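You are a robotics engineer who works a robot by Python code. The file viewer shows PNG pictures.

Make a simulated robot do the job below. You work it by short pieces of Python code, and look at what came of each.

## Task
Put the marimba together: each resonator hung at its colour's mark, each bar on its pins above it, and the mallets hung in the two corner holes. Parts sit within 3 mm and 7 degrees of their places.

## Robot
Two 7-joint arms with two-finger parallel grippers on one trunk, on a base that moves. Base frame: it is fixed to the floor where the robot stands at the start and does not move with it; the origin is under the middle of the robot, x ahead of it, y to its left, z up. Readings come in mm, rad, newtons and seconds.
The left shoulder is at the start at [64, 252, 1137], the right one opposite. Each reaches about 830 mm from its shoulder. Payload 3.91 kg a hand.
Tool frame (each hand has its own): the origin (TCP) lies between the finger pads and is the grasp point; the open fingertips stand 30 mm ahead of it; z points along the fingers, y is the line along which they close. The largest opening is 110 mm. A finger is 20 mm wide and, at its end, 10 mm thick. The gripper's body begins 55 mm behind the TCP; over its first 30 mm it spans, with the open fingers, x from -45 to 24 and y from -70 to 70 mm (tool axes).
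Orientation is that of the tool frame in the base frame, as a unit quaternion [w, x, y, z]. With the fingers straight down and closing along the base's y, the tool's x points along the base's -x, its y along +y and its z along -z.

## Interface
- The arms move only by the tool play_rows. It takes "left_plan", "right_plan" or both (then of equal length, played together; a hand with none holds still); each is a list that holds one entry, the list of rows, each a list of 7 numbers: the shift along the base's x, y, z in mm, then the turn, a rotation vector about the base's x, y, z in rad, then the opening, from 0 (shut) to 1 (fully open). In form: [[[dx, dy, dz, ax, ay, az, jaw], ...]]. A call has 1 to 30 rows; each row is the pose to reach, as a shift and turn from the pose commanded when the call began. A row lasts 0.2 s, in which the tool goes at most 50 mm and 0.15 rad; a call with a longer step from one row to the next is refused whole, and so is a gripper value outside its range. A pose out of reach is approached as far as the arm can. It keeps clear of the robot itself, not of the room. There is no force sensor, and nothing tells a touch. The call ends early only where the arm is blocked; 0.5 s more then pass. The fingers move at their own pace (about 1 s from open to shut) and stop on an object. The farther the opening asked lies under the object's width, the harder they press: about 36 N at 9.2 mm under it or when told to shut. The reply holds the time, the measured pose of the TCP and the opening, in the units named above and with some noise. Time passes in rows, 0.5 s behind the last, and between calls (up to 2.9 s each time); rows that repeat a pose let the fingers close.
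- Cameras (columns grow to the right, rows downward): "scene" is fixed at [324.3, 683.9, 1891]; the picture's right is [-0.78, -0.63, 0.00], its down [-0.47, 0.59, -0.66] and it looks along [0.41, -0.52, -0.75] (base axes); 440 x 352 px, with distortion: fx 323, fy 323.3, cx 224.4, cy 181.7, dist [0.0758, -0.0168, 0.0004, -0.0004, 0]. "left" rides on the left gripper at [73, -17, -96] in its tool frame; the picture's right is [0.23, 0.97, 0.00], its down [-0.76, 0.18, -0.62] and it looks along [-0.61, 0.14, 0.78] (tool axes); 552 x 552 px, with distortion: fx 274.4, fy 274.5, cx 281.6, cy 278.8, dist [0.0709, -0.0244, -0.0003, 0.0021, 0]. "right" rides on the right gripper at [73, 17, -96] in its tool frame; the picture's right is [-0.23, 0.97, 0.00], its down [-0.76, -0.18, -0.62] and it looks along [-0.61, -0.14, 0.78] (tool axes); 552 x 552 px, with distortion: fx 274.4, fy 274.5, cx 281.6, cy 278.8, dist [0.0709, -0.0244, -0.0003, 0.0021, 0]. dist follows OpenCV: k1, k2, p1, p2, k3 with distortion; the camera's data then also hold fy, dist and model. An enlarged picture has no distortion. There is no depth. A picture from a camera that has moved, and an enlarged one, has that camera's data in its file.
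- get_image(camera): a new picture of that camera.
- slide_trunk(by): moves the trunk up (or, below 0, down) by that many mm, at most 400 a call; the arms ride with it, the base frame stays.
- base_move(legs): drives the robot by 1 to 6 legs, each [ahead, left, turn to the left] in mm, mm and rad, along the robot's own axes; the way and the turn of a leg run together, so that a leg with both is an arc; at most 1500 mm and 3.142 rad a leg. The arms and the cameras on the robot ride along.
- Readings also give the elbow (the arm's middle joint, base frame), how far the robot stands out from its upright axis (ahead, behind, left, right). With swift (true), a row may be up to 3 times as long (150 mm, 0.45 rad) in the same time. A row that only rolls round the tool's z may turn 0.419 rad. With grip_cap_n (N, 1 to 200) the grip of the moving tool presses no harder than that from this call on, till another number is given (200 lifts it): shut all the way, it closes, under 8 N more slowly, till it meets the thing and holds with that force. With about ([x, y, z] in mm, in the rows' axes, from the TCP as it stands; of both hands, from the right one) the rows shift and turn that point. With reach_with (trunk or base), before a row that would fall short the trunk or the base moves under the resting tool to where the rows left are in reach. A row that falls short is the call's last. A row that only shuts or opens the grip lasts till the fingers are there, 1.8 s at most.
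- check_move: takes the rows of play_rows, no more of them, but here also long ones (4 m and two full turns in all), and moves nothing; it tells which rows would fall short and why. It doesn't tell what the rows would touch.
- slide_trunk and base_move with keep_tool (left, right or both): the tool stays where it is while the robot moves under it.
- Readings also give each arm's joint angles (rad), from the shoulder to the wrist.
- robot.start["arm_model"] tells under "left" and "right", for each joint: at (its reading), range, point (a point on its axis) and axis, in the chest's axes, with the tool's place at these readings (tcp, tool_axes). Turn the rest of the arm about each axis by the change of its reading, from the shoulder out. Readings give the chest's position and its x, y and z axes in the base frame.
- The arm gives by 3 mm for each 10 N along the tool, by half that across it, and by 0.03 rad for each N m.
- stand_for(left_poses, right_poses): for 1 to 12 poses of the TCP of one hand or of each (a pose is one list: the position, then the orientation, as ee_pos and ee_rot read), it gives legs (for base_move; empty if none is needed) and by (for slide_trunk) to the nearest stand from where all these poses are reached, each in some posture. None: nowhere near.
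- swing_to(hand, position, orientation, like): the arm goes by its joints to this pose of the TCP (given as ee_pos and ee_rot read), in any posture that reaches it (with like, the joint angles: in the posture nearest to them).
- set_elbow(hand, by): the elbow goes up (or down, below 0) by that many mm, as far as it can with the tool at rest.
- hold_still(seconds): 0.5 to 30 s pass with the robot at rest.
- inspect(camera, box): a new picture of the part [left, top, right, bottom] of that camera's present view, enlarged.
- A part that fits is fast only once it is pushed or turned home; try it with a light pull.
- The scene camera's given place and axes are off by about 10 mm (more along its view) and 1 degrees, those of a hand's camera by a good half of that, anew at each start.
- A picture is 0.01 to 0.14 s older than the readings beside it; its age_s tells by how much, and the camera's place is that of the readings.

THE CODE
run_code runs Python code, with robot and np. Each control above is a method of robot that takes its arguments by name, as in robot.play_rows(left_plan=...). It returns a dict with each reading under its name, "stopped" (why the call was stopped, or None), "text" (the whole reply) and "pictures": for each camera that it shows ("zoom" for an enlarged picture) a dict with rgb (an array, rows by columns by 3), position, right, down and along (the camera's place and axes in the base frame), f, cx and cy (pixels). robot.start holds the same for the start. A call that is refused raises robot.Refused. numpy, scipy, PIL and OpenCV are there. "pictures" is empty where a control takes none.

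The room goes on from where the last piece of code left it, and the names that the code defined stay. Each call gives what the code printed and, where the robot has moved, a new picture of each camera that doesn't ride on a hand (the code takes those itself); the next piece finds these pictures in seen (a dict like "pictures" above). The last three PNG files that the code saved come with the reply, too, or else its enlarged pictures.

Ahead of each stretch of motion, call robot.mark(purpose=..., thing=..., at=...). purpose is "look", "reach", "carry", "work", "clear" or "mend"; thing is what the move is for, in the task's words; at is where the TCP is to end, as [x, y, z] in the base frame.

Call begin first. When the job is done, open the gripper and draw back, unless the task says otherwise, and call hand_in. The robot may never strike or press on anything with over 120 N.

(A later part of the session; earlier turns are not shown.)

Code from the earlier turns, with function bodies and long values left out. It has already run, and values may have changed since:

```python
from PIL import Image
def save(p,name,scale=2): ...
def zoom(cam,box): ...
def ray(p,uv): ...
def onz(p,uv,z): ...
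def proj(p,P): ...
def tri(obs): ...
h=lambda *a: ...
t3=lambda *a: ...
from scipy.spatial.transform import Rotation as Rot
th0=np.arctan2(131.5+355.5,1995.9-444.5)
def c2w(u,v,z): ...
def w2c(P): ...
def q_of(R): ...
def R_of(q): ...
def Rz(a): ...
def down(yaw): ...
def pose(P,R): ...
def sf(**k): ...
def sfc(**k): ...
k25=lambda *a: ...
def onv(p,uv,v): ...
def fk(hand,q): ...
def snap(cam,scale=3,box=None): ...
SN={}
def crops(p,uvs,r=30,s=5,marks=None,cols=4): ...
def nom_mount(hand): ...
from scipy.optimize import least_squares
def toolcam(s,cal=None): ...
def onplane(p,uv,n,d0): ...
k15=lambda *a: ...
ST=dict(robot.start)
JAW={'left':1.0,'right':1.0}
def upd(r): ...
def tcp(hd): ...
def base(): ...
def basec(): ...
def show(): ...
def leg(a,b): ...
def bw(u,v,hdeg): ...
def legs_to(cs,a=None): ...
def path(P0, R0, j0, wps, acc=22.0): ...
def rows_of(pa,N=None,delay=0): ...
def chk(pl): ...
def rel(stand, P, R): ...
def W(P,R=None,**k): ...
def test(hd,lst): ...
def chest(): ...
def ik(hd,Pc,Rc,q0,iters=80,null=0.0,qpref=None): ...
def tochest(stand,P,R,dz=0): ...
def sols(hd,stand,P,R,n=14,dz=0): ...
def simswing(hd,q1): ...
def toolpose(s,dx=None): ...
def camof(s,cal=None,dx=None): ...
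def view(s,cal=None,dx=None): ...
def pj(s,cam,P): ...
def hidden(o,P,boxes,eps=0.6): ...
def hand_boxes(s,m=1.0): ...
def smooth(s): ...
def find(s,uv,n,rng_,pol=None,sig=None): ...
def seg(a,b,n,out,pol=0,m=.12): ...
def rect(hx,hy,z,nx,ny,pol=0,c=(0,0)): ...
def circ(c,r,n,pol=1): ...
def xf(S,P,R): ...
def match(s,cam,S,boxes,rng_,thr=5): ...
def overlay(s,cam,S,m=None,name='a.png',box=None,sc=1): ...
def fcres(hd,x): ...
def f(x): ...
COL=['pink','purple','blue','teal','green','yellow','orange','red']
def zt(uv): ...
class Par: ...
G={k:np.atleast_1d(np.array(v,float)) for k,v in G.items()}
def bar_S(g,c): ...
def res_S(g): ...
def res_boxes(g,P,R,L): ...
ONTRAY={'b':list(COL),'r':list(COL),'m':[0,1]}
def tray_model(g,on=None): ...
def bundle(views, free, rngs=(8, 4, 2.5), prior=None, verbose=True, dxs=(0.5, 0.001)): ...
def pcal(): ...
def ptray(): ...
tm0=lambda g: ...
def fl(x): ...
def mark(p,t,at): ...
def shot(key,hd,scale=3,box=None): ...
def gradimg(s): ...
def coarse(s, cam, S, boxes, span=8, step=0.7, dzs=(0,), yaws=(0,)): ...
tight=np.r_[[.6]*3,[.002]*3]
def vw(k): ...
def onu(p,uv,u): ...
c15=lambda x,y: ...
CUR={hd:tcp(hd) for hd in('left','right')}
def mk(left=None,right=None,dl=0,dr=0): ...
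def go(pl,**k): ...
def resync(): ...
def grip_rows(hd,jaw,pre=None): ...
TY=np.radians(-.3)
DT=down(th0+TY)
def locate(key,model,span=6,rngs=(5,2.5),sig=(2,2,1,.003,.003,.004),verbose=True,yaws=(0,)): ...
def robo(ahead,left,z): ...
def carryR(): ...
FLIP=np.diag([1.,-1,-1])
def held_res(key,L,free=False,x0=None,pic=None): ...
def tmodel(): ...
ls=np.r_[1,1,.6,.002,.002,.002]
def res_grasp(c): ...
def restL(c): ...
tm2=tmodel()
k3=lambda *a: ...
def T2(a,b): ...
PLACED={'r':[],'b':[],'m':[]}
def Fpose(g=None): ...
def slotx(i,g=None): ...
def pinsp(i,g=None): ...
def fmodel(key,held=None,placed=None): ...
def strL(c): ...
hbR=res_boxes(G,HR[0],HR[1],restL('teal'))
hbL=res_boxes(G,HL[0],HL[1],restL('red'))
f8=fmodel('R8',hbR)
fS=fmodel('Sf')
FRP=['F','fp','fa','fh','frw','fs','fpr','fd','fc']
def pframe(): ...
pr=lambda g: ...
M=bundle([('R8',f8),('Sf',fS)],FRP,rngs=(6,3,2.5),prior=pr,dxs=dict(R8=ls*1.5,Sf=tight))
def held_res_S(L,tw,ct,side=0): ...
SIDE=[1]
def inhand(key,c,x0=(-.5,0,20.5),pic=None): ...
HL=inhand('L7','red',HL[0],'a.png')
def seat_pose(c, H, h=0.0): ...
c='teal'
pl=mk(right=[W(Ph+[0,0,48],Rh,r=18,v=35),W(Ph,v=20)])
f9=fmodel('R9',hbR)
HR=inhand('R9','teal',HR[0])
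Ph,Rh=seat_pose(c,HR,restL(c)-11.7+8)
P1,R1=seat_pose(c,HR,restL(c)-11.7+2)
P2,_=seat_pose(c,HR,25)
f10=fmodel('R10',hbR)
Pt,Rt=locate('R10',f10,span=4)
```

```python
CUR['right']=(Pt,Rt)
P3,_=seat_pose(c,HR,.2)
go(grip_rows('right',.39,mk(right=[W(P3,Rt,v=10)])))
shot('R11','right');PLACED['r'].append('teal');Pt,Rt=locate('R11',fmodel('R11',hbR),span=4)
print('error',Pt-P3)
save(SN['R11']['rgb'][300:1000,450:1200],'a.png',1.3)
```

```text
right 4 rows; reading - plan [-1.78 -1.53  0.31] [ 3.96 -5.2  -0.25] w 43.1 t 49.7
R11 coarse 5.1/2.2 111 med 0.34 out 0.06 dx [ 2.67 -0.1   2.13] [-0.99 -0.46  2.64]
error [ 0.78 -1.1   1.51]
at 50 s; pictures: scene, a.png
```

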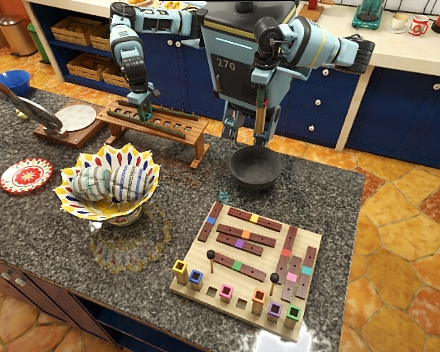

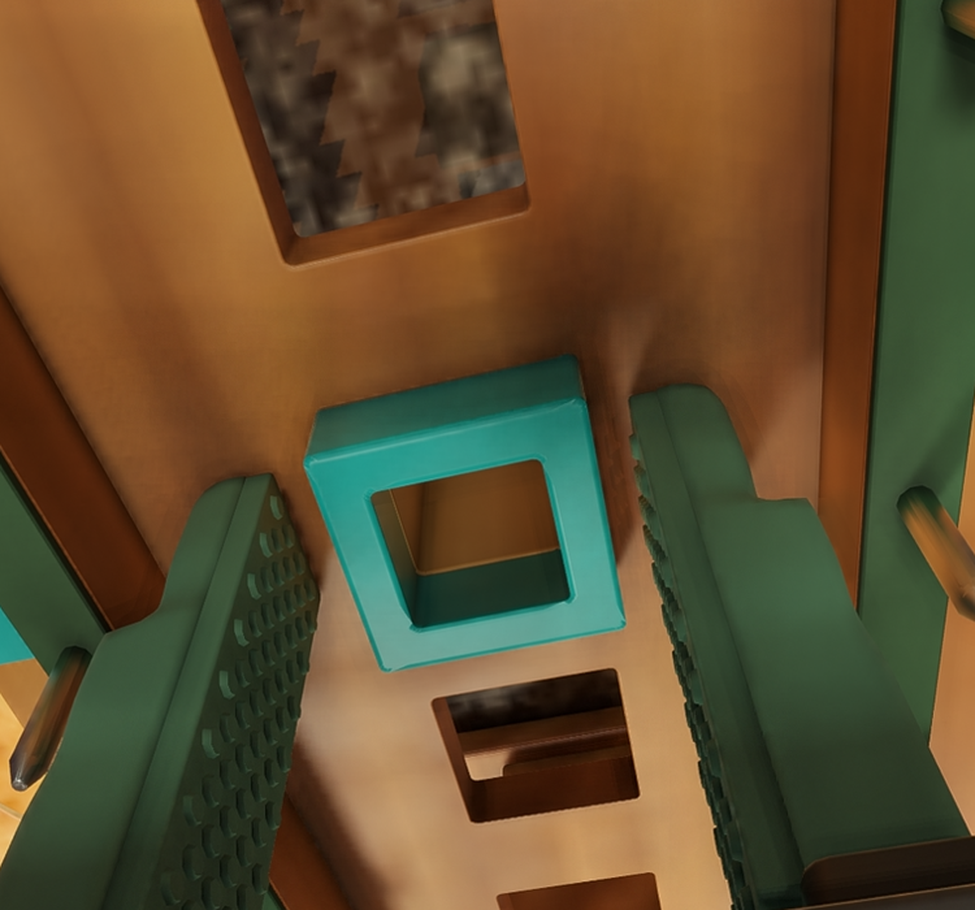

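```python
def fit_placed(key,c,kind='r',pic=None):
    # where a part lies on the frame (frame coordinates, against its nominal place)
    s=SN[key];cam=camof(s,dx=G.get('dx_'+key));Pf,Rf=Fpose();i_=COL.index(c)
    S0_=res_S(G) if kind=='r' else bar_S(G,c);P0=np.array([slotx(i_),0,11.7 if kind=='r' else G['fh'][0]+11.7]);Rn=np.eye(3) if kind=='r' else Rz(np.pi/2)
    SS=lambda x:xf(S0_,Pf+Rf@(P0+x[:3]),Rf@Rot.from_rotvec(x[3:6]).as_matrix()@Rn);x=np.zeros(6)
    for rg_ in(9,5,2.5):
        i,q,n=match(s,cam,SS(x),[],rg_,thr=3.5);E=lambda x:((pj(s,cam,SS(x)[i,:3])-q)*n).sum(1)
        x=least_squares(lambda x:np.r_[E(x),.7*x/np.r_[3,3,3,.01,.01,.05]],x,loss='cauchy',f_scale=.7,x_scale=[1,1,1,.01,.01,.01]).x
    print('placed',kind,c,len(i),'med %.2f'%np.median(np.abs(E(x))),'off',x[:3],'deg',np.degrees(x[3:]));return x
fit_placed('R11','teal')
CUR['right']=(Pt,Rt)
c='red';Ph,Rh=seat_pose(c,HL,restL(c)-11.7+8);mark('carry','red resonator',seat_pose(c,HL)[0])
A2=(-140,470,0)
def waitR(): return robo(430,-235,1185),down(base()[2]+TY)
pl=mk(right=[W(Pt+[0,0,70],v=30,r=25),W(*waitR(),jaw=.42)],left=[W(Ph+[0,0,52],Rh,r=25),W(Ph,v=20)],dl=1);chk(pl);go(pl)
shot('L8','left');Pt,Rt=locate('L8',fmodel('L8',hbL),span=5);HL=inhand('L8',c,HL[0])
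Ph,Rh=seat_pose(c,HL,restL(c)-11.7+8);print('error',Pt-Ph,Rot.from_matrix(Rt@Rh.T).as_rotvec()*1000)
overlay(SN['L8'],camof(SN['L8'],dx=G['dx_L8']),SN['L8']['S'],SN['L8']['m'],'b.png',[400,0,1300,1000],1.2)
```

```text
placed r teal 44 med 0.20 off [0.64 0.   0.19] deg [0.01 0.19 0.23]
[14, 14] every row is in reach
left 14 rows; reading - plan [ 0.83  0.73 -0.94] [1.74 1.59 0.02] w 31.1 t 52.9
right 14 rows; reading - plan [-3.24  0.22 -1.9 ] [-1.33 -1.49 -1.77] w 45.6 t 52.9
L8 coarse 7.5/3.2 106 med 0.23 out 0.04 dx [ 2.74 -0.14  2.77] [ 0.89  0.55 -2.36]
L8 91 med 0.40 out 0.03 top [-0.39  0.28 21.38] rot [7.21 0.59 7.71] L,tw,ct [124.    25.4   11.05] bottom [ -0.32  -0.61 145.37]
error [3.24 0.06 1.17] [ 0.91  2.86 -1.26]
at 53 s; pictures: scene, b.png
```

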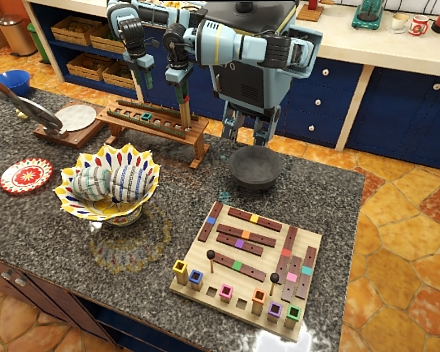

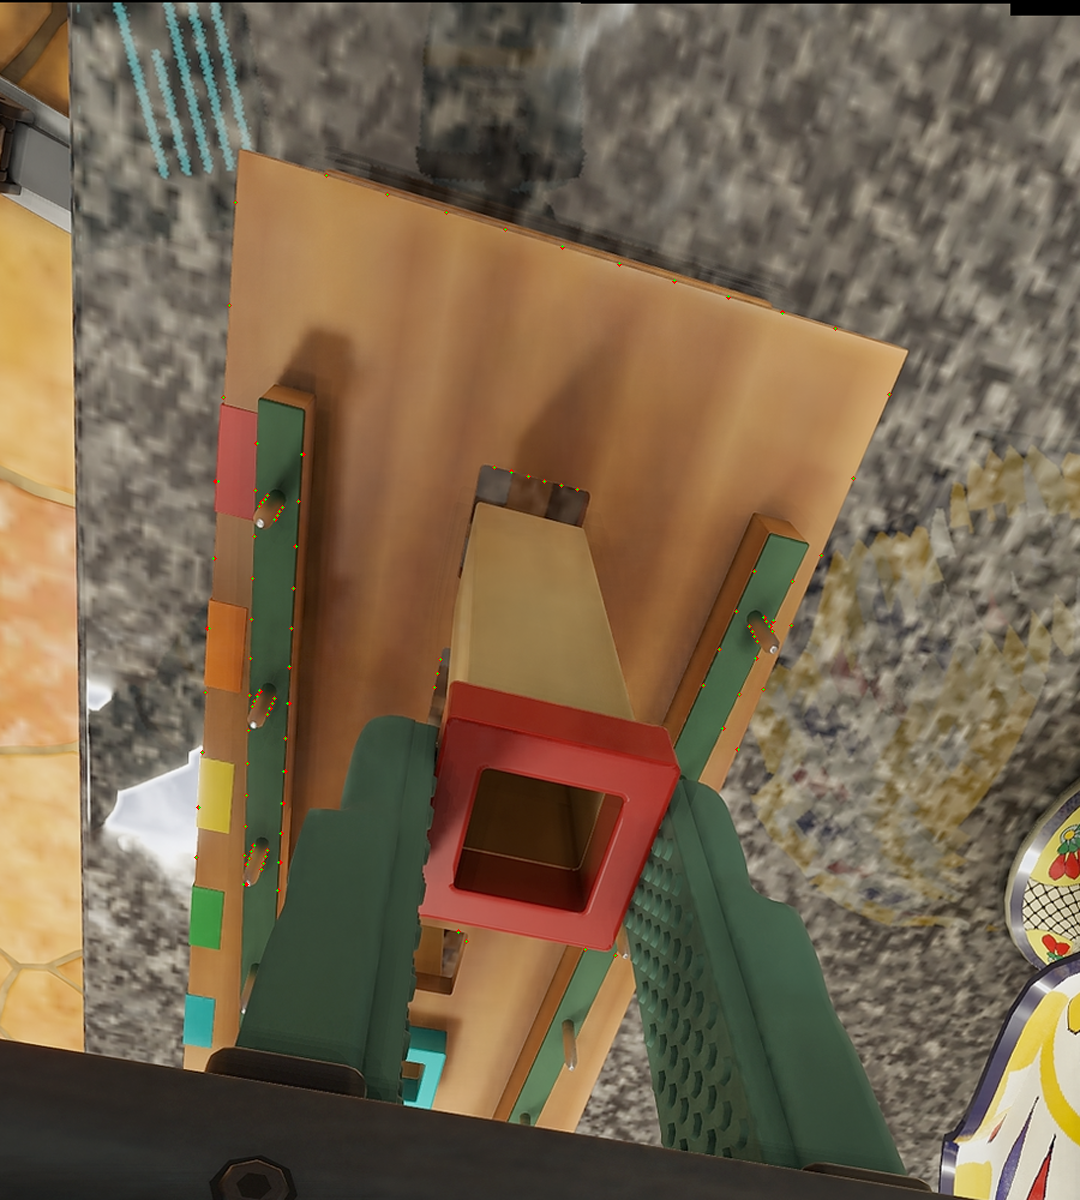

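```python
def insert_res(hd,c,H,Pt,Rt):
    CUR[hd]=(Pt,Rt)
    P1,R1=seat_pose(c,H,restL(c)-11.7+3);P3,_=seat_pose(c,H,0.)
    R1=Rot.from_rotvec(Rot.from_matrix(R1@Rt.T).as_rotvec()*.4).as_matrix()@Rt
    go(mk(**{hd:[W(P1,R1,v=6,r=1),W(P1-[0,0,16],v=10,r=1),W(P3+[0,0,10],v=26,r=1),W(P3,v=8)]}))
    return P3
P3=insert_res('left',c,HL,Pt,Rt)
shot('L9','left');PLACED['r'].append(c);Pt,Rt=locate('L9',fmodel('L9',hbL),span=5);print('error',Pt-P3);fit_placed('L9',c)
save(SN['L9']['rgb'][100:1000,300:1400],'a.png',1)
```

```text
left 9 rows; reading - plan [-3.1   0.07  0.44] [2.78 0.63 0.17] w 31.1 t 54.9
L9 coarse 5.3/2.7 27 med 0.20 out 0.07 dx [3.47 0.52 1.49] [-0.1   0.82 -0.15]
error [ 0.05  0.1  -0.1 ]
placed r red 32 med 0.42 off [ 0.47  0.36 -0.22] deg [-0.04  1.46 -0.31]
at 55 s; pictures: scene, a.png
```

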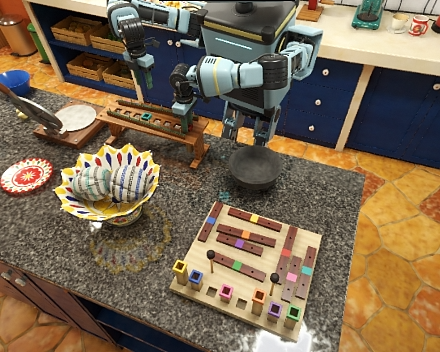

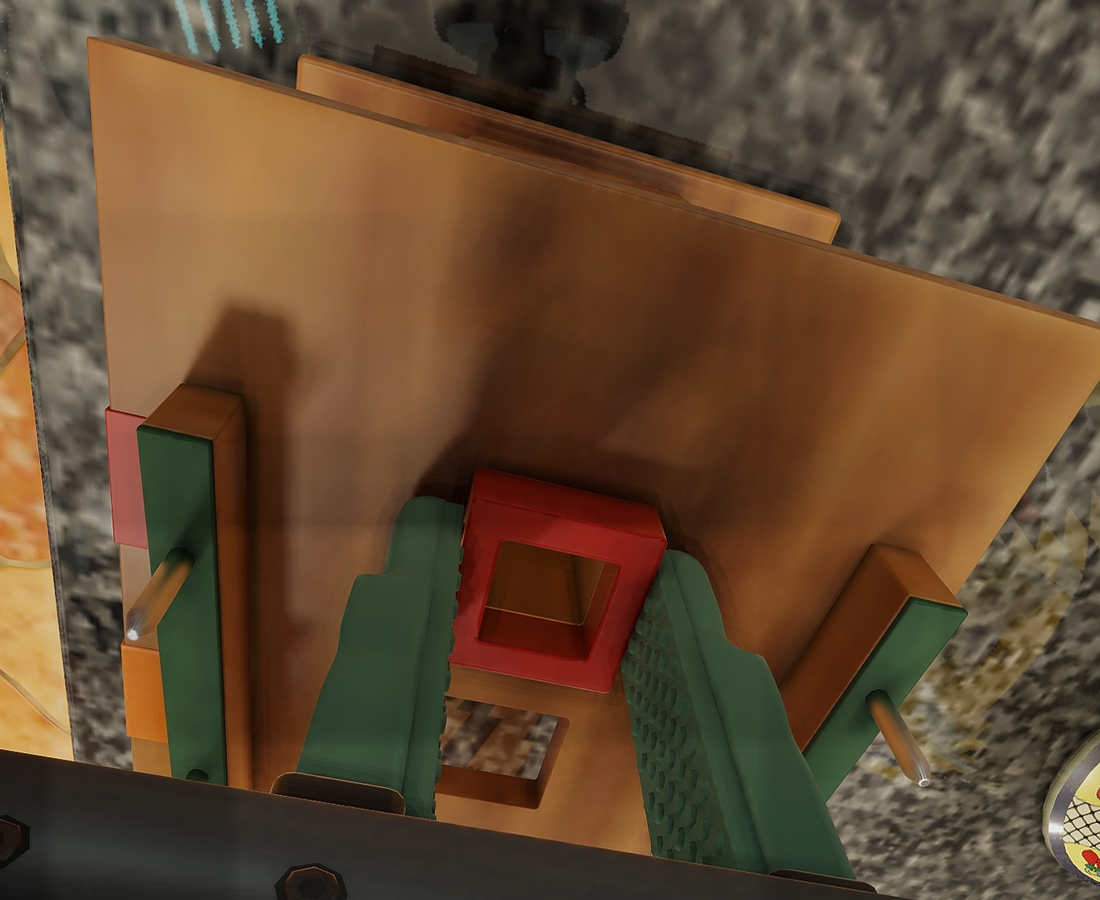

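```python
def hand_boxes(s,m=1.0):
    Pt,Rt=toolpose(s);w=s['w']/2;B=[((-10,0,-78.5),(34,80,24))]
    for g in(-1,1): B+=[((0,g*(w+4.7),15),(10,4.7,15)),((0,g*(w+7),-19),(10,7,22)),((0,g*(w+10),-47),(13,12,8))]
    return [(Pt+Rt@np.array(c,float),Rt,np.array(hs,float)+m) for c,hs in B]
dF=np.array([2.7,0,2.1]);G['F'][:3]-=dF;CUR['left']=(Pt-dF,Rt);CUR['right']=tcp('right')
def release(hd,jaw,wps,**k):
    # one row that only opens, then the way out
    j0=JAW[hd];JAW[hd]=jaw;pl=mk(**{hd:wps},**k);JAW[hd]=j0
    for key,v in pl.items(): v[0].insert(0,[0.]*6+[jaw if key==hd+'_plan' else JAW[key[:-5]]])
    return pl
Pn,Rn=rel(A2,res_grasp('yellow')+[0,0,92],DT)
mark('clear','red resonator',Pn)
pl=release('left',.41,[W(CUR['left'][0]+[0,0,75],v=30,r=25),W(Pn,Rn)]);chk(pl);go(pl)
mark('reach','yellow resonator',res_grasp('yellow')+[0,0,92])
r=upd(robot.base_move(legs=legs_to([(180,-315,80),(-172,35,0),A2])));show();resync()
shot('L10','left');Pt,Rt=locate('L10',tm2)
SN['Sf2']=snap('scene',6,[88,88,216,172]);save(SN['Sf2'],'a.png',1.5);save(SN['L10'],'b.png',.6)
```

```text
[15] every row is in reach
left 15 rows; reading - plan [ 0.59  1.03 -0.01] [ 4.48 -3.99  1.05] w 45.5 t 58.7
t 71.6 base [-114.57  455.73    0.56] chest [200.5, 44.1, 1240.7]
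left [ 722.5  432.7 1152.4] c [ 501.3   668.76 1152.4 ] yaw 0.4 z [0.004, 0.0006, -1.0] w 45.5 q [2.131, 0.314, -1.946, 0.862, 1.979, -1.569, 0.487] elb [ 213.09  787.01 1327.8 ]
right [ 675.8  -40.7 1182.5] c [ 314.97  231.08 1182.5 ] yaw 0.06 z [0.0043, -0.0014, -1.0] w 45.6 q [2.257, 0.827, -1.731, 1.869, 1.909, -1.651, 1.038] elb [ 136.56  -17.4  1339.7 ]
L10 coarse 7.6/2.2 131 med 0.20 out 0.07 dx [ 1.09 -0.38  0.59] [-0.07 -1.14 -0.3 ]
at 72 s; pictures: scene, a.png, b.png
```

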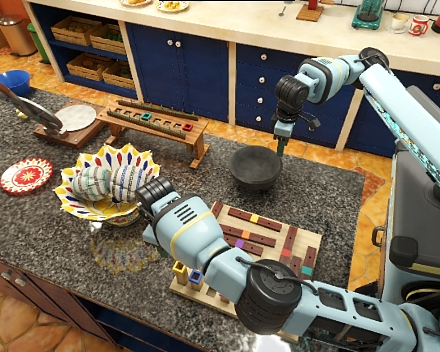

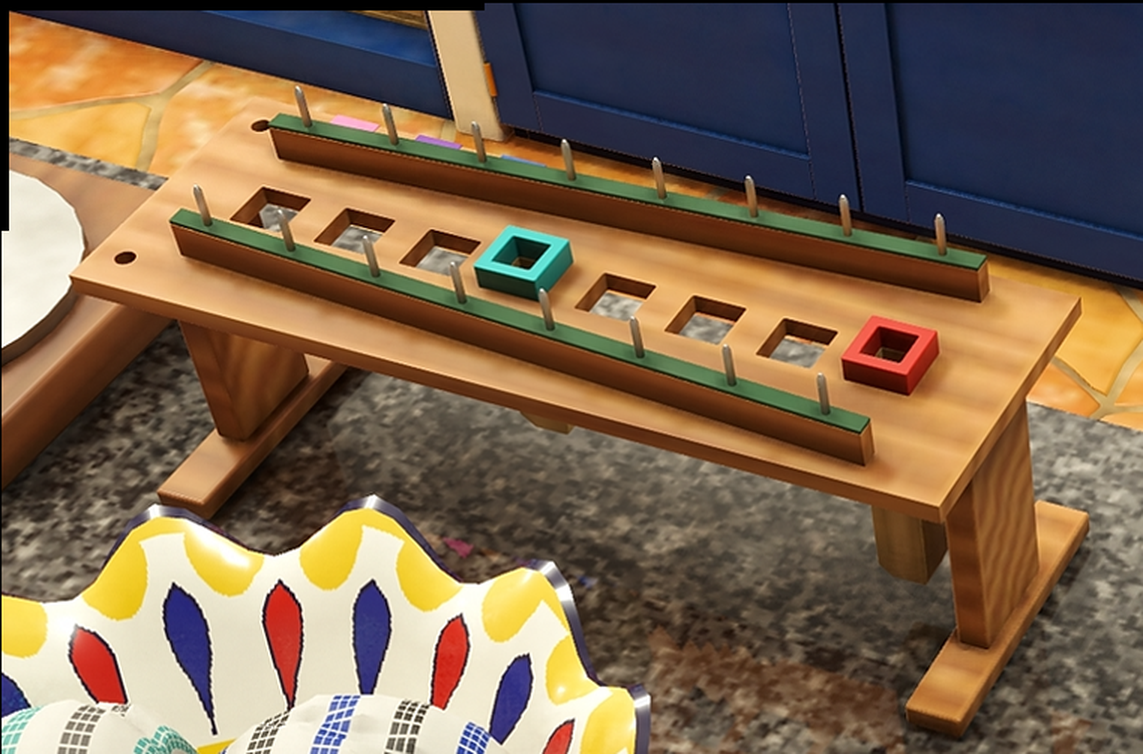

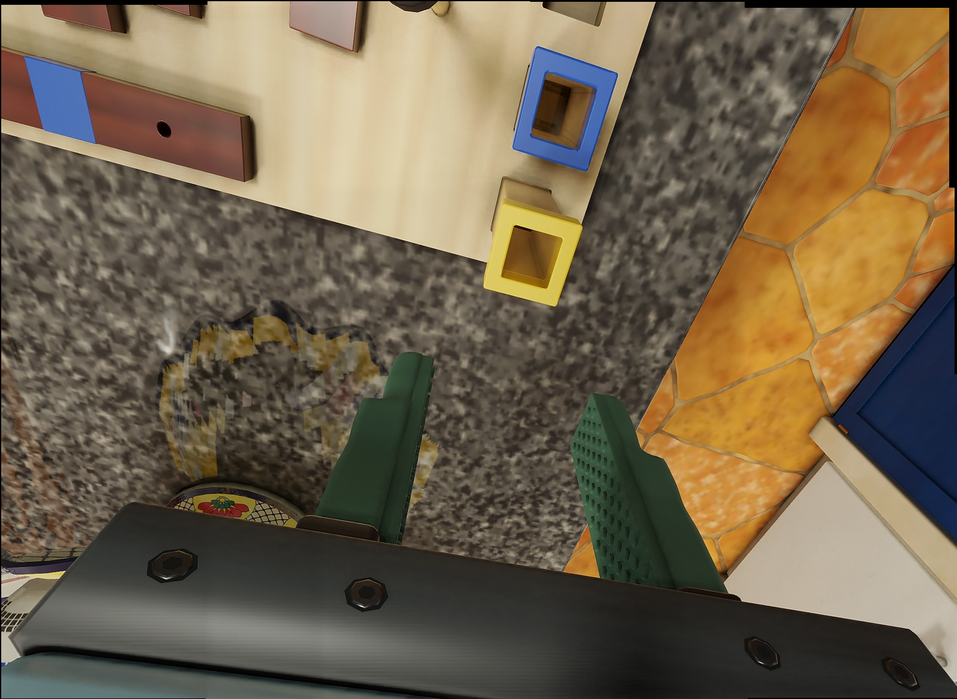

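```python
CNT=[20]
def look(hd,model,span=5,held=None,**k):
    CNT[0]+=1;key=hd[0].upper()+str(CNT[0]);shot(key,hd)
    m=tmodel() if model=='tray' else fmodel(key,held)
    Pt,Rt=locate(key,m,span=span,**k);CUR[hd]=(Pt,Rt);return key,Pt,Rt
def carry_z(c): return 1135+restL(c)+20
def lift_wps(hd,c,ahead,left):
    P=CUR[hd][0];return [W(P+[0,0,28],v=14,r=5),W(P+[0,0,min(170,carry_z(c)-P[2]-15)],v=42,r=40),W(robo(ahead,left,carry_z(c)),carryR())]
def reach_wps(c,via_z=1140):
    Pg=res_grasp(c);return [W([Pg[0],Pg[1],via_z],DT,jaw=.42,r=35),W(Pg+[0,0,22],v=32,r=2),W(Pg,v=14)]
CUR['left']=(Pt,Rt);Pg=res_grasp('yellow');mark('reach','yellow resonator',Pg)
go(grip_rows('left',0.,mk(left=[W(Pg+[0,0,50],DT,r=20,v=32),W(Pg+[0,0,20],v=30,r=2),W(Pg,v=14)])),grip_cap_n=15)
k,Pt,Rt=look('left','tray');print('collar top in tool',Rt.T@(G['r_yellow'][:3]-Pt))
assert 29<ST['left_width']<33
ONTRAY['r'].remove('yellow')
pl=mk(left=lift_wps('left','yellow',500,330),right=reach_wps('purple'),dr=7);chk(pl)
```

```text
left 6 rows; reading - plan [-1.34 -1.16 -0.61] [-0.3   1.98  2.11] w 31.0 t 73.9
L21 coarse 7.9/1.9 99 med 0.28 out 0.00 dx [ 2.25 -0.69 -0.33] [-4.41  6.17  2.81]
collar top in tool [ 0.29  0.29 18.8 ]
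[23, 23] right hand would fall short: row 17, 18, 19, 20, 21, 22, 23 (row 17: the arm would meet the robot's body; short by 15.0 mm and 0.0 rad; no clear posture reaches the last pose from here; it does with the base 71.0 mm ahead and 71.0 to the left; it does with the tool turned by [0.122, 0.227, 0.0] rad about the base axes; with reach_with the robot looks for a place from which the rows are in reach)
at 74 s; pictures: scene, 400_zoom.png, 401_zoom.png, 402_zoom.png
```

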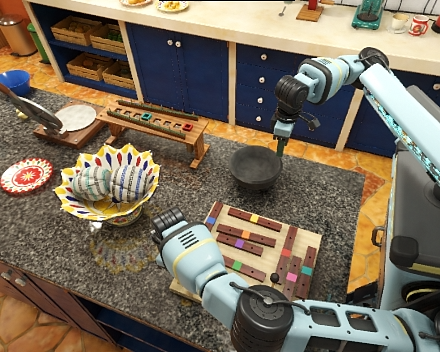

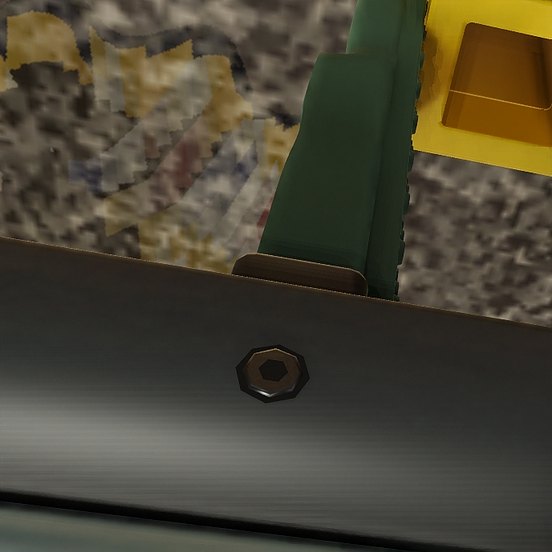

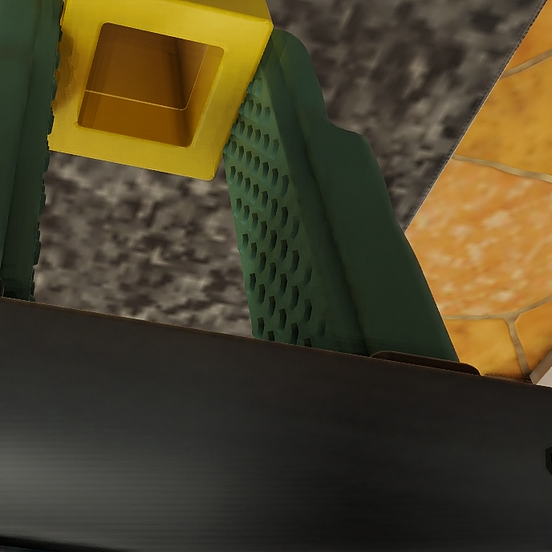

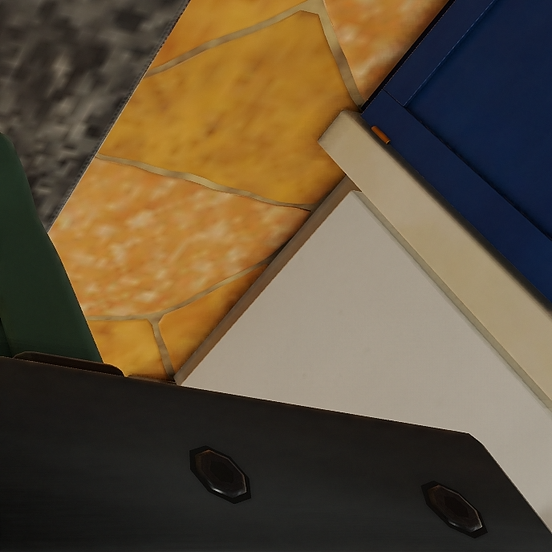

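```python
def res_grasp(c): return G['r_'+c][:3]+[0,0,21.3]
def blank(): Image.fromarray(np.zeros((4,4,3),np.uint8)).save('a.png')
for c_ in('green','orange','pink'):
    print(c_);chk(mk(left=lift_wps('left','yellow',500,330),right=reach_wps(c_),dr=7))
for st in[(-140,456,15),(-150,456,25),(-150,430,35)]:
  for c_ in('purple','pink','blue'):
    P,R=rel(st,res_grasp(c_),DT)
    print(st,c_,robot.check_move(**mk(left=lift_wps('left','yellow',500,330),right=[W(P+[0,0,110],R),W(P)],dr=7))['text'][:140])
blank()
```

```text
green
[23, 23] right hand would fall short: row 18, 19, 20, 21, 22, 23 (row 18: the arm would meet the robot's body; short by 31.0 mm and 0.0 rad; no clear posture reaches the last pose from here; it does with the base 0.0 mm ahead and 100.0 to the left; it does with the tool turned by [0.244, 0.07, 0.0] rad about the base axes; with reach_with the robot looks for a place from which the rows are in reach)
orange
[22, 22] right hand would fall short: row 18, 19, 20, 21, 22 (row 18: the arm would meet the robot's body; short by 42.0 mm and 0.0 rad; no clear posture reaches the last pose from here; it does with the base 71.0 mm ahead and 71.0 to the left; it does with the tool turned by [0.244, 0.07, 0.0] rad about the base axes; with reach_with the robot looks for a place from which the rows are in reach)
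pink
[23, 23] right hand would fall short: row 17, 18, 19, 20, 21, 22, 23 (row 17: the arm would meet the robot's body; short by 45.0 mm and 0.0 rad; no clear posture reaches the last pose from here; it does with the base 71.0 mm ahead and 71.0 to the left; it does with the tool turned by [0.506, 0.157, 0.0] rad about the base axes; with reach_with the robot looks for a place from which the rows are in reach)
(-140, 456, 15) purple every row is in reach
(-140, 456, 15) pink every row is in reach
(-140, 456, 15) blue right hand would fall short: row 15, 16, 17, 18, 19 (row 15: the arm would meet the robot's body; short by 15.0 mm and 0.017 rad; no clear p
(-150, 456, 25) purple every row is in reach
(-150, 456, 25) pink every row is in reach
(-150, 456, 25) blue every row is in reach
(-150, 430, 35) purple every row is in reach
(-150, 430, 35) pink every row is in reach
(-150, 430, 35) blue every row is in reach
at 74 s; pictures: scene
```

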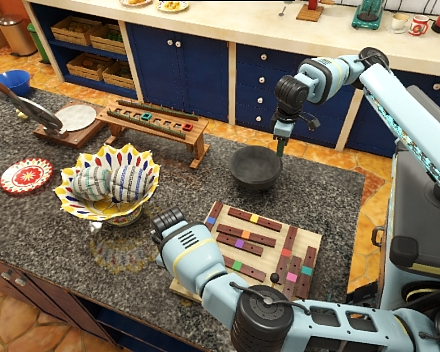

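```python
A2b=(-185,485,38)
Pn,Rn=rel(A2b,res_grasp('blue')+[0,0,105],DT)
P,R=rel(A2b,res_grasp('blue'),DT)
print(robot.check_move(**mk(left=lift_wps('left','yellow',450,120),right=[W(Pn,Rn),W(P),W(P+[0,0,160])],dr=2))['text'][:200])
mark('carry','yellow resonator',robo(450,120,carry_z('yellow')))
go(mk(left=lift_wps('left','yellow',450,120),right=[W(Pn,Rn,v=30)],dr=4))
mark('reach','blue resonator',res_grasp('blue'))
r=upd(robot.base_move(legs=legs_to([A2b])));show();resync()
k,Pt,Rt=look('right','tray');print(w2c(Pt));save(SN[k],'a.png',.6)
```

```text
every row is in reach
left 17 rows; reading - plan [-1.03  2.28 -0.9 ] [-5.15 -8.57 -1.66] w 31.3 t 77.8
right 17 rows; reading - plan [ 1.95 -0.65  0.59] [-1.97  0.35  2.8 ] w 45.6 t 77.8
t 80.3 base [-185.05  483.94   38.26] chest [123.1, 56.0, 1238.9]
left [ 277.3  492.6 1272.5] c [  94.48  859.25 1272.5 ] yaw -42.14 z [0.0102, -0.0002, -0.9999] w 31.3 q [2.375, 0.471, -1.674, 1.543, 2.07, -1.73, -0.309] elb [-190.02  960.29 1400.1 ]
right [ 656.   419.  1137.8] c [ 433.75  675.6  1137.8 ] yaw -0.18 z [-0.0017, -0.0023, -1.0] w 45.6 q [2.087, 0.435, -1.817, 1.005, 1.848, -1.6, 1.21] elb [ 295.53  399.21 1310.  ]
R22 coarse 7.8/2.7 236 med 0.25 out 0.01 dx [-1.28  0.67  0.63] [-3.18  0.68  1.35]
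[ 434.19  676.   1138.05]
at 80 s; pictures: scene, a.png
```

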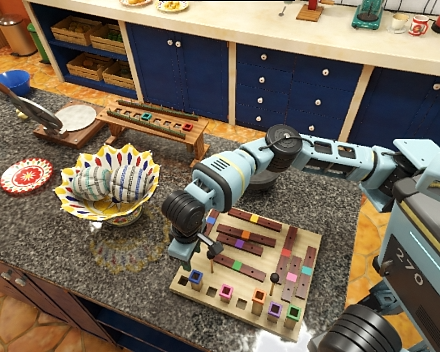

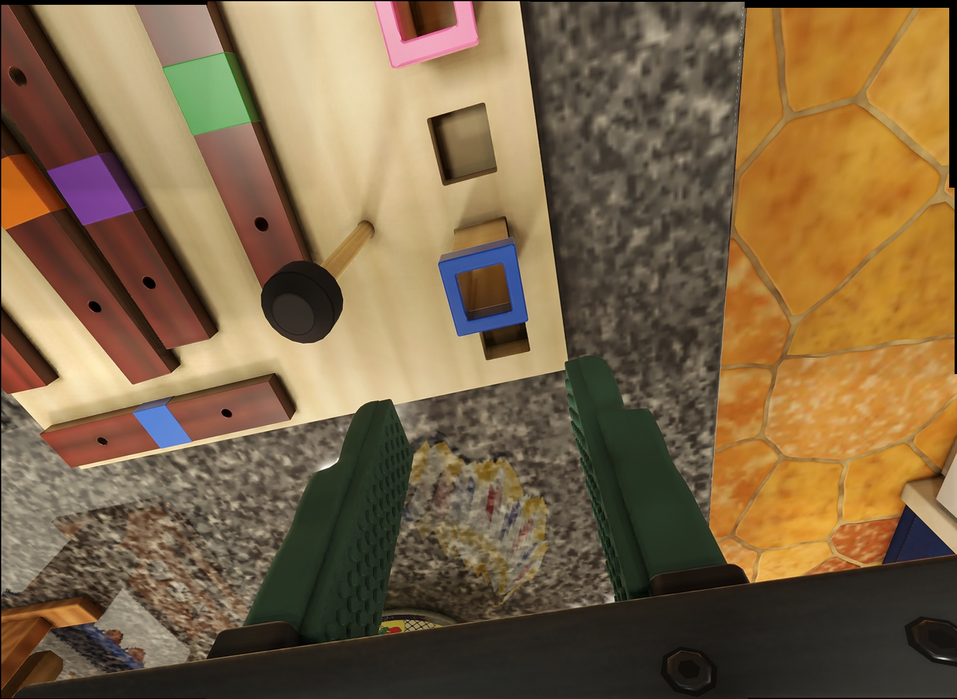

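```python
def pick_here(hd,c):
    Pg=res_grasp(c);mark('reach',c+' resonator',Pg)
    go(grip_rows(hd,0.,mk(**{hd:[W(Pg+[0,0,50],DT,r=20,v=32),W(Pg+[0,0,20],v=30,r=2),W(Pg,v=14)]})),grip_cap_n=15)
    k,Pt,Rt=look(hd,'tray');t=Rt.T@(G['r_'+c][:3]-Pt);print('collar top in tool',t)
    assert 29<ST[hd+'_width']<33
    ONTRAY['r'].remove(c);TOP[c]=t
TOP={'yellow':np.array([.3,.3,18.8])}
def slotP(c,z=0): Pf,Rf=Fpose();return Pf+Rf@[slotx(COL.index(c)),0,z]
def relto(stand,P): b=bw(*stand);return Rz(-b[2])@(np.array(P)-np.r_[b[:2],0])
pick_here('right','blue')
B2=(650,-312,80);q=relto(B2,slotP('blue'));print(q)
mark('carry','blue resonator',slotP('blue',32))
pl=mk(right=lift_wps('right','blue',q[0],q[1]));chk(pl);go(pl)
CNT[0]+=1;k='R%d'%CNT[0];shot(k,'right');HR=inhand(k,'blue',TOP['blue'])
k='L%d'%CNT[0];shot(k,'left');HL=inhand(k,'yellow',TOP['yellow'],'a.png')
```

```text
right 6 rows; reading - plan [ 1.5  -0.51  1.39] [ 0.6  -3.95  0.13] w 31.2 t 82.8
R23 coarse 7.1/1.8 66 med 0.27 out 0.12 dx [-0.65 -0.87  1.53] [ 1.42 -0.35  8.39]
collar top in tool [ 0.07 -0.71 23.08]
[ 503.57 -203.88 1061.48]
[12] every row is in reach
right 12 rows; reading - plan [ 0.16 -1.04 -1.  ] [ 0.84  3.91 -8.95] w 31.2 t 85.7
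R24 83 med 0.24 out 0.05 top [ 1.27 -0.62 21.48] rot [-7.18  5.14  2.47] L,tw,ct [79.   25.4  11.05] bottom [  1.67  -0.05 100.48]
L24 87 med 0.26 out 0.06 top [ 0.19  0.28 18.77] rot [-2.45  1.7   2.42] L,tw,ct [106.    25.4   11.05] bottom [  0.37   0.54 124.77]
at 86 s; pictures: scene, a.png
```

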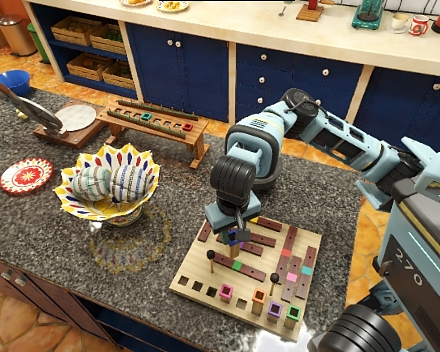

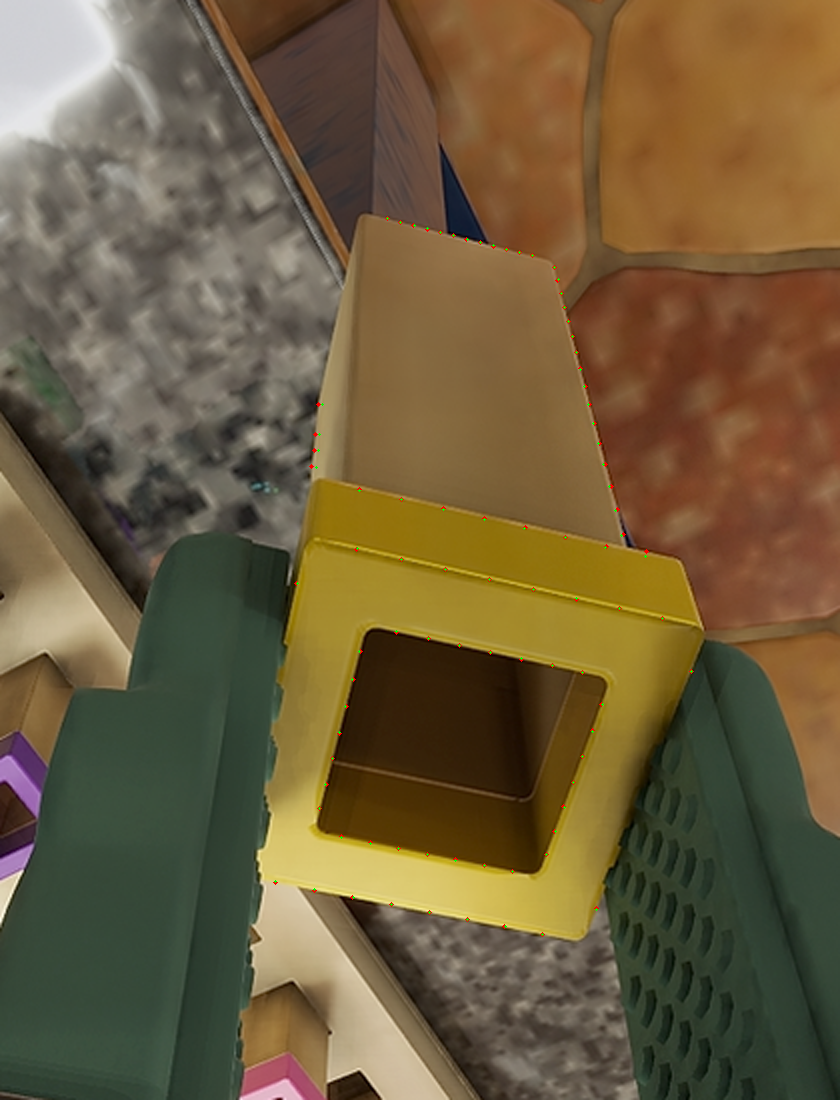

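```python
def drive(cs):
    r=upd(robot.base_move(legs=legs_to(cs)));resync();print('base',basec(),'t',ST['t'])
def hover_wps(c,H):
    Ph,Rh=seat_pose(c,H,restL(c)-11.7+8);return [W(Ph+[0,0,52],Rh,r=20),W(Ph,v=20)]
def hover_check(hd,c,H,pic='b.png'):
    hb=res_boxes(G,H[0],H[1],restL(c));k,Pt,Rt=look(hd,'frame',held=hb);H=inhand(k,c,H[0])
    Ph,Rh=seat_pose(c,H,restL(c)-11.7+8);print('error',Pt-Ph,Rot.from_matrix(Rt@Rh.T).as_rotvec()*1000)
    overlay(SN[k],camof(SN[k],dx=G['dx_'+k]),SN[k]['S'],SN[k]['m'],pic,[350,0,1300,1000],.9)
    return H,Pt,Rt
drive([(-200,0,38),(160,-325,80),B2])
go(mk(right=hover_wps('blue',HR)))
HR,Pt,Rt=hover_check('right','blue',HR)
```

```text
base [ 636.79 -303.97   80.55] t 98.3
right 5 rows; reading - plan [-1.37  0.19 -0.97] [-3.05  4.29 -4.22] w 31.2 t 99.8
R25 coarse 7.6/2.8 156 med 0.27 out 0.03 dx [-0.79 -0.   -0.21] [-0.42  2.58  2.08]
R25 83 med 0.43 out 0.08 top [ 1.44 -0.55 21.15] rot [-6.82  4.17  5.31] L,tw,ct [79.   25.4  11.05] bottom [  1.77  -0.01 100.14]
error [-1.37  0.46 -0.87] [-3.53  5.51 -3.72]
at 100 s; pictures: scene, b.png
```

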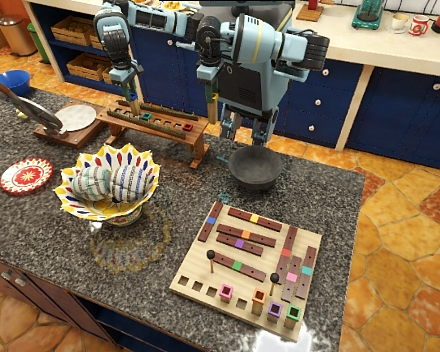

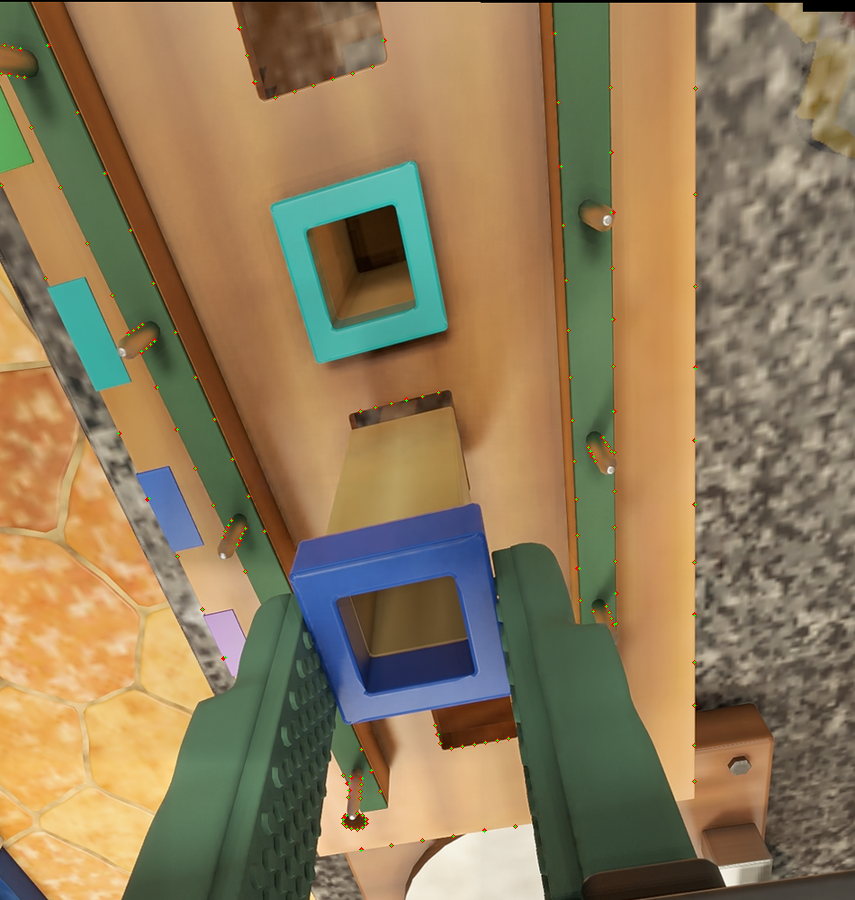

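```python
def seat_res(hd,c,H,Pt,Rt):
    CUR[hd]=(Pt,Rt);mark('carry',c+' resonator',seat_pose(c,H)[0])
    P1,R1=seat_pose(c,H,restL(c)-11.7+3);P3,_=seat_pose(c,H,max(.2,19.2-H[0][2]))
    R1=Rot.from_rotvec(Rot.from_matrix(R1@Rt.T).as_rotvec()*.4).as_matrix()@Rt
    go(mk(**{hd:[W(P1,R1,v=6,r=1),W(P1-[0,0,16],v=10,r=1),W(P3+[0,0,10],v=26,r=1),W(P3,v=8)]}))
    PLACED['r'].append(c);k,Pt,Rt=look(hd,'frame',span=3,held=res_boxes(G,H[0],H[1],restL(c)));print('error',Pt-P3)
    x=fit_placed(k,c);save(SN[k]['rgb'][100:1000,300:1400],'a.png',.7);return x
x=seat_res('right','blue',HR,Pt,Rt)
```

```text
right 7 rows; reading - plan [0.63 0.49 1.17] [ 4.26 -7.11 -1.1 ] w 31.2 t 101.5
R26 coarse 6.9/2.6 119 med 0.39 out 0.07 dx [-0.33 -0.65 -0.01] [-1.82  3.8   2.74]
error [0.34 0.17 0.68]
placed r blue 34 med 0.29 off [ 0.76 -0.07  0.41] deg [-0.03  0.26 -0.34]
at 102 s; pictures: scene, a.png
```

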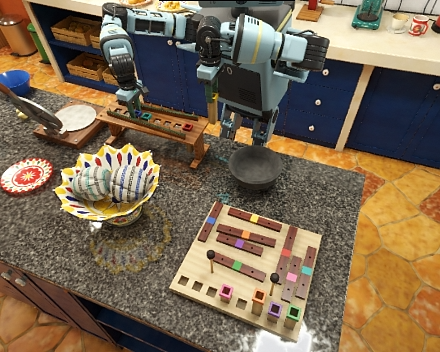

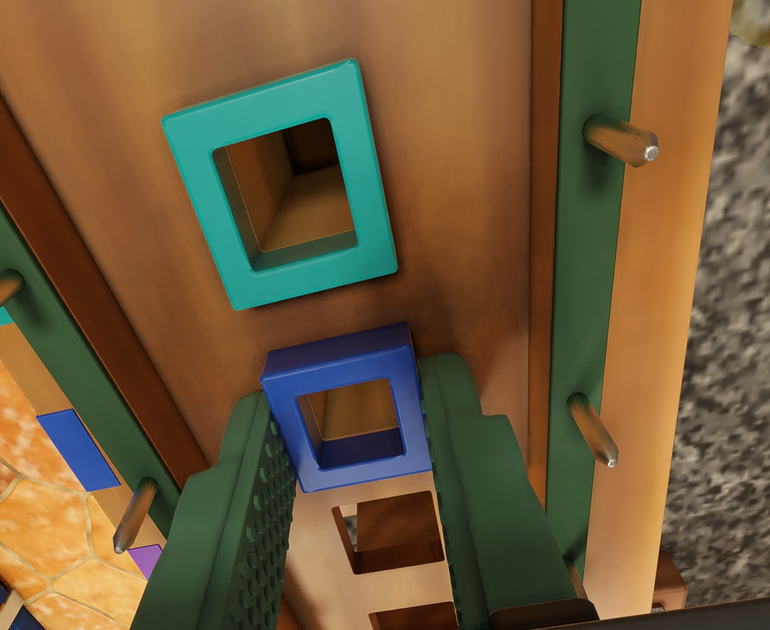

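```python
A3=(-195,440,28)
def RrelDT(st): return rel(st,np.zeros(3),DT)[1]
mark('carry','yellow resonator',seat_pose('yellow',HL)[0])
pl=release('right',.38,[W(CUR['right'][0]+[0,0,72],v=30,r=25),W(robo(480,-320,1175),RrelDT(A3))],left=hover_wps('yellow',HL),dl=3);chk(pl);go(pl)
HL,Pt,Rt=hover_check('left','yellow',HL)
```

```text
[13, 13] every row is in reach
left 13 rows; reading - plan [ 1.44 -0.62  0.05] [ 1.91 -4.19 -1.89] w 31.3 t 105.0
right 13 rows; reading - plan [ 1.5  -0.96 -0.7 ] [ 2.78 -0.5  -0.68] w 42.1 t 105.0
L27 coarse 7.5/2.7 177 med 0.24 out 0.06 dx [-0.66 -0.48  0.13] [1.17 1.19 0.22]
L27 88 med 0.27 out 0.08 top [ 0.18  0.26 18.8 ] rot [-1.1   1.84  2.72] L,tw,ct [106.    25.4   11.05] bottom [  0.38   0.38 124.8 ]
error [ 0.64 -0.83  0.68] [ 0.64 -2.74 -1.72]
at 105 s; pictures: scene, b.png
```

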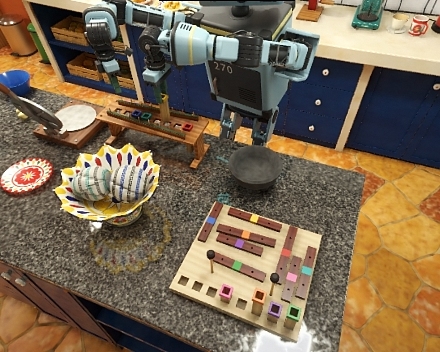

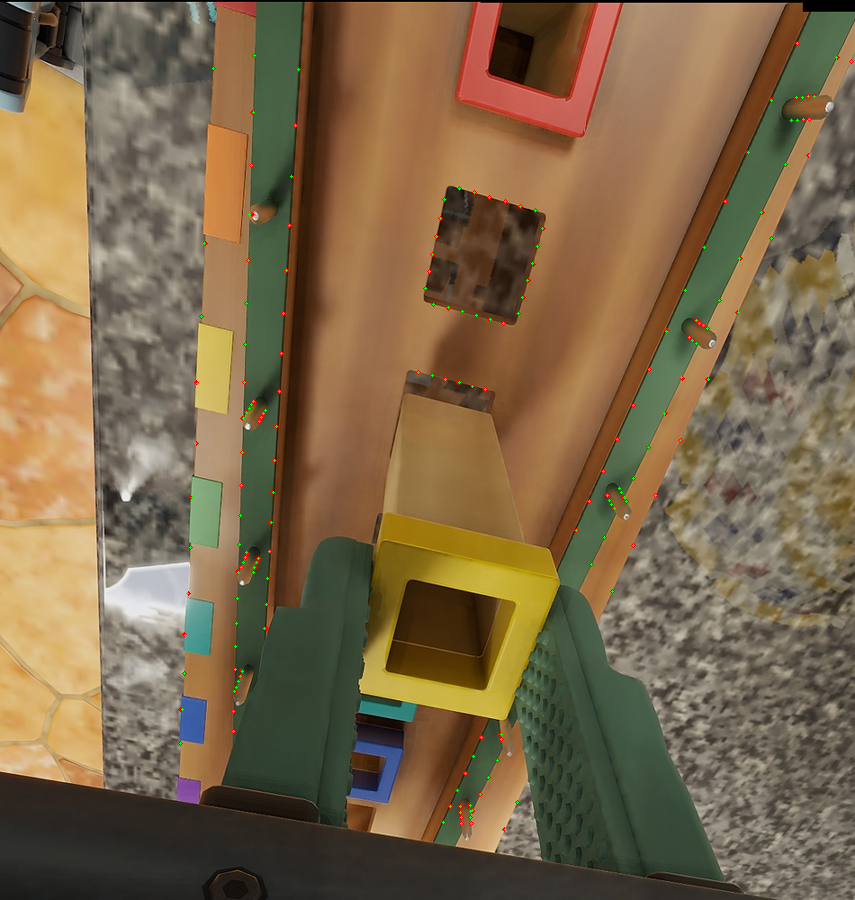

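```python
vb=view(SN['L27'],dx=G['dx_L27']);save(SN['L27'],'b.png',.6)
x=seat_res('left','yellow',HL,Pt,Rt)
Zb=zoom('scene',[50,135,170,231]);Zb['cam']='scene';save(Zb,'c.png',2)
```

```text
left 8 rows; reading - plan [0.56 0.45 3.41] [ 0.41 -0.71 -1.02] w 31.3 t 107.0
L28 coarse 5.5/2.6 112 med 0.39 out 0.09 dx [-0.59 -0.53  0.1 ] [-2.03  1.07 -1.06]
error [-0.39  0.49  2.22]
placed r yellow 33 med 0.11 off [0.03 0.61 2.29] deg [-0.01 -0.24 -0.21]
at 107 s; pictures: scene, b.png, a.png, c.png
```

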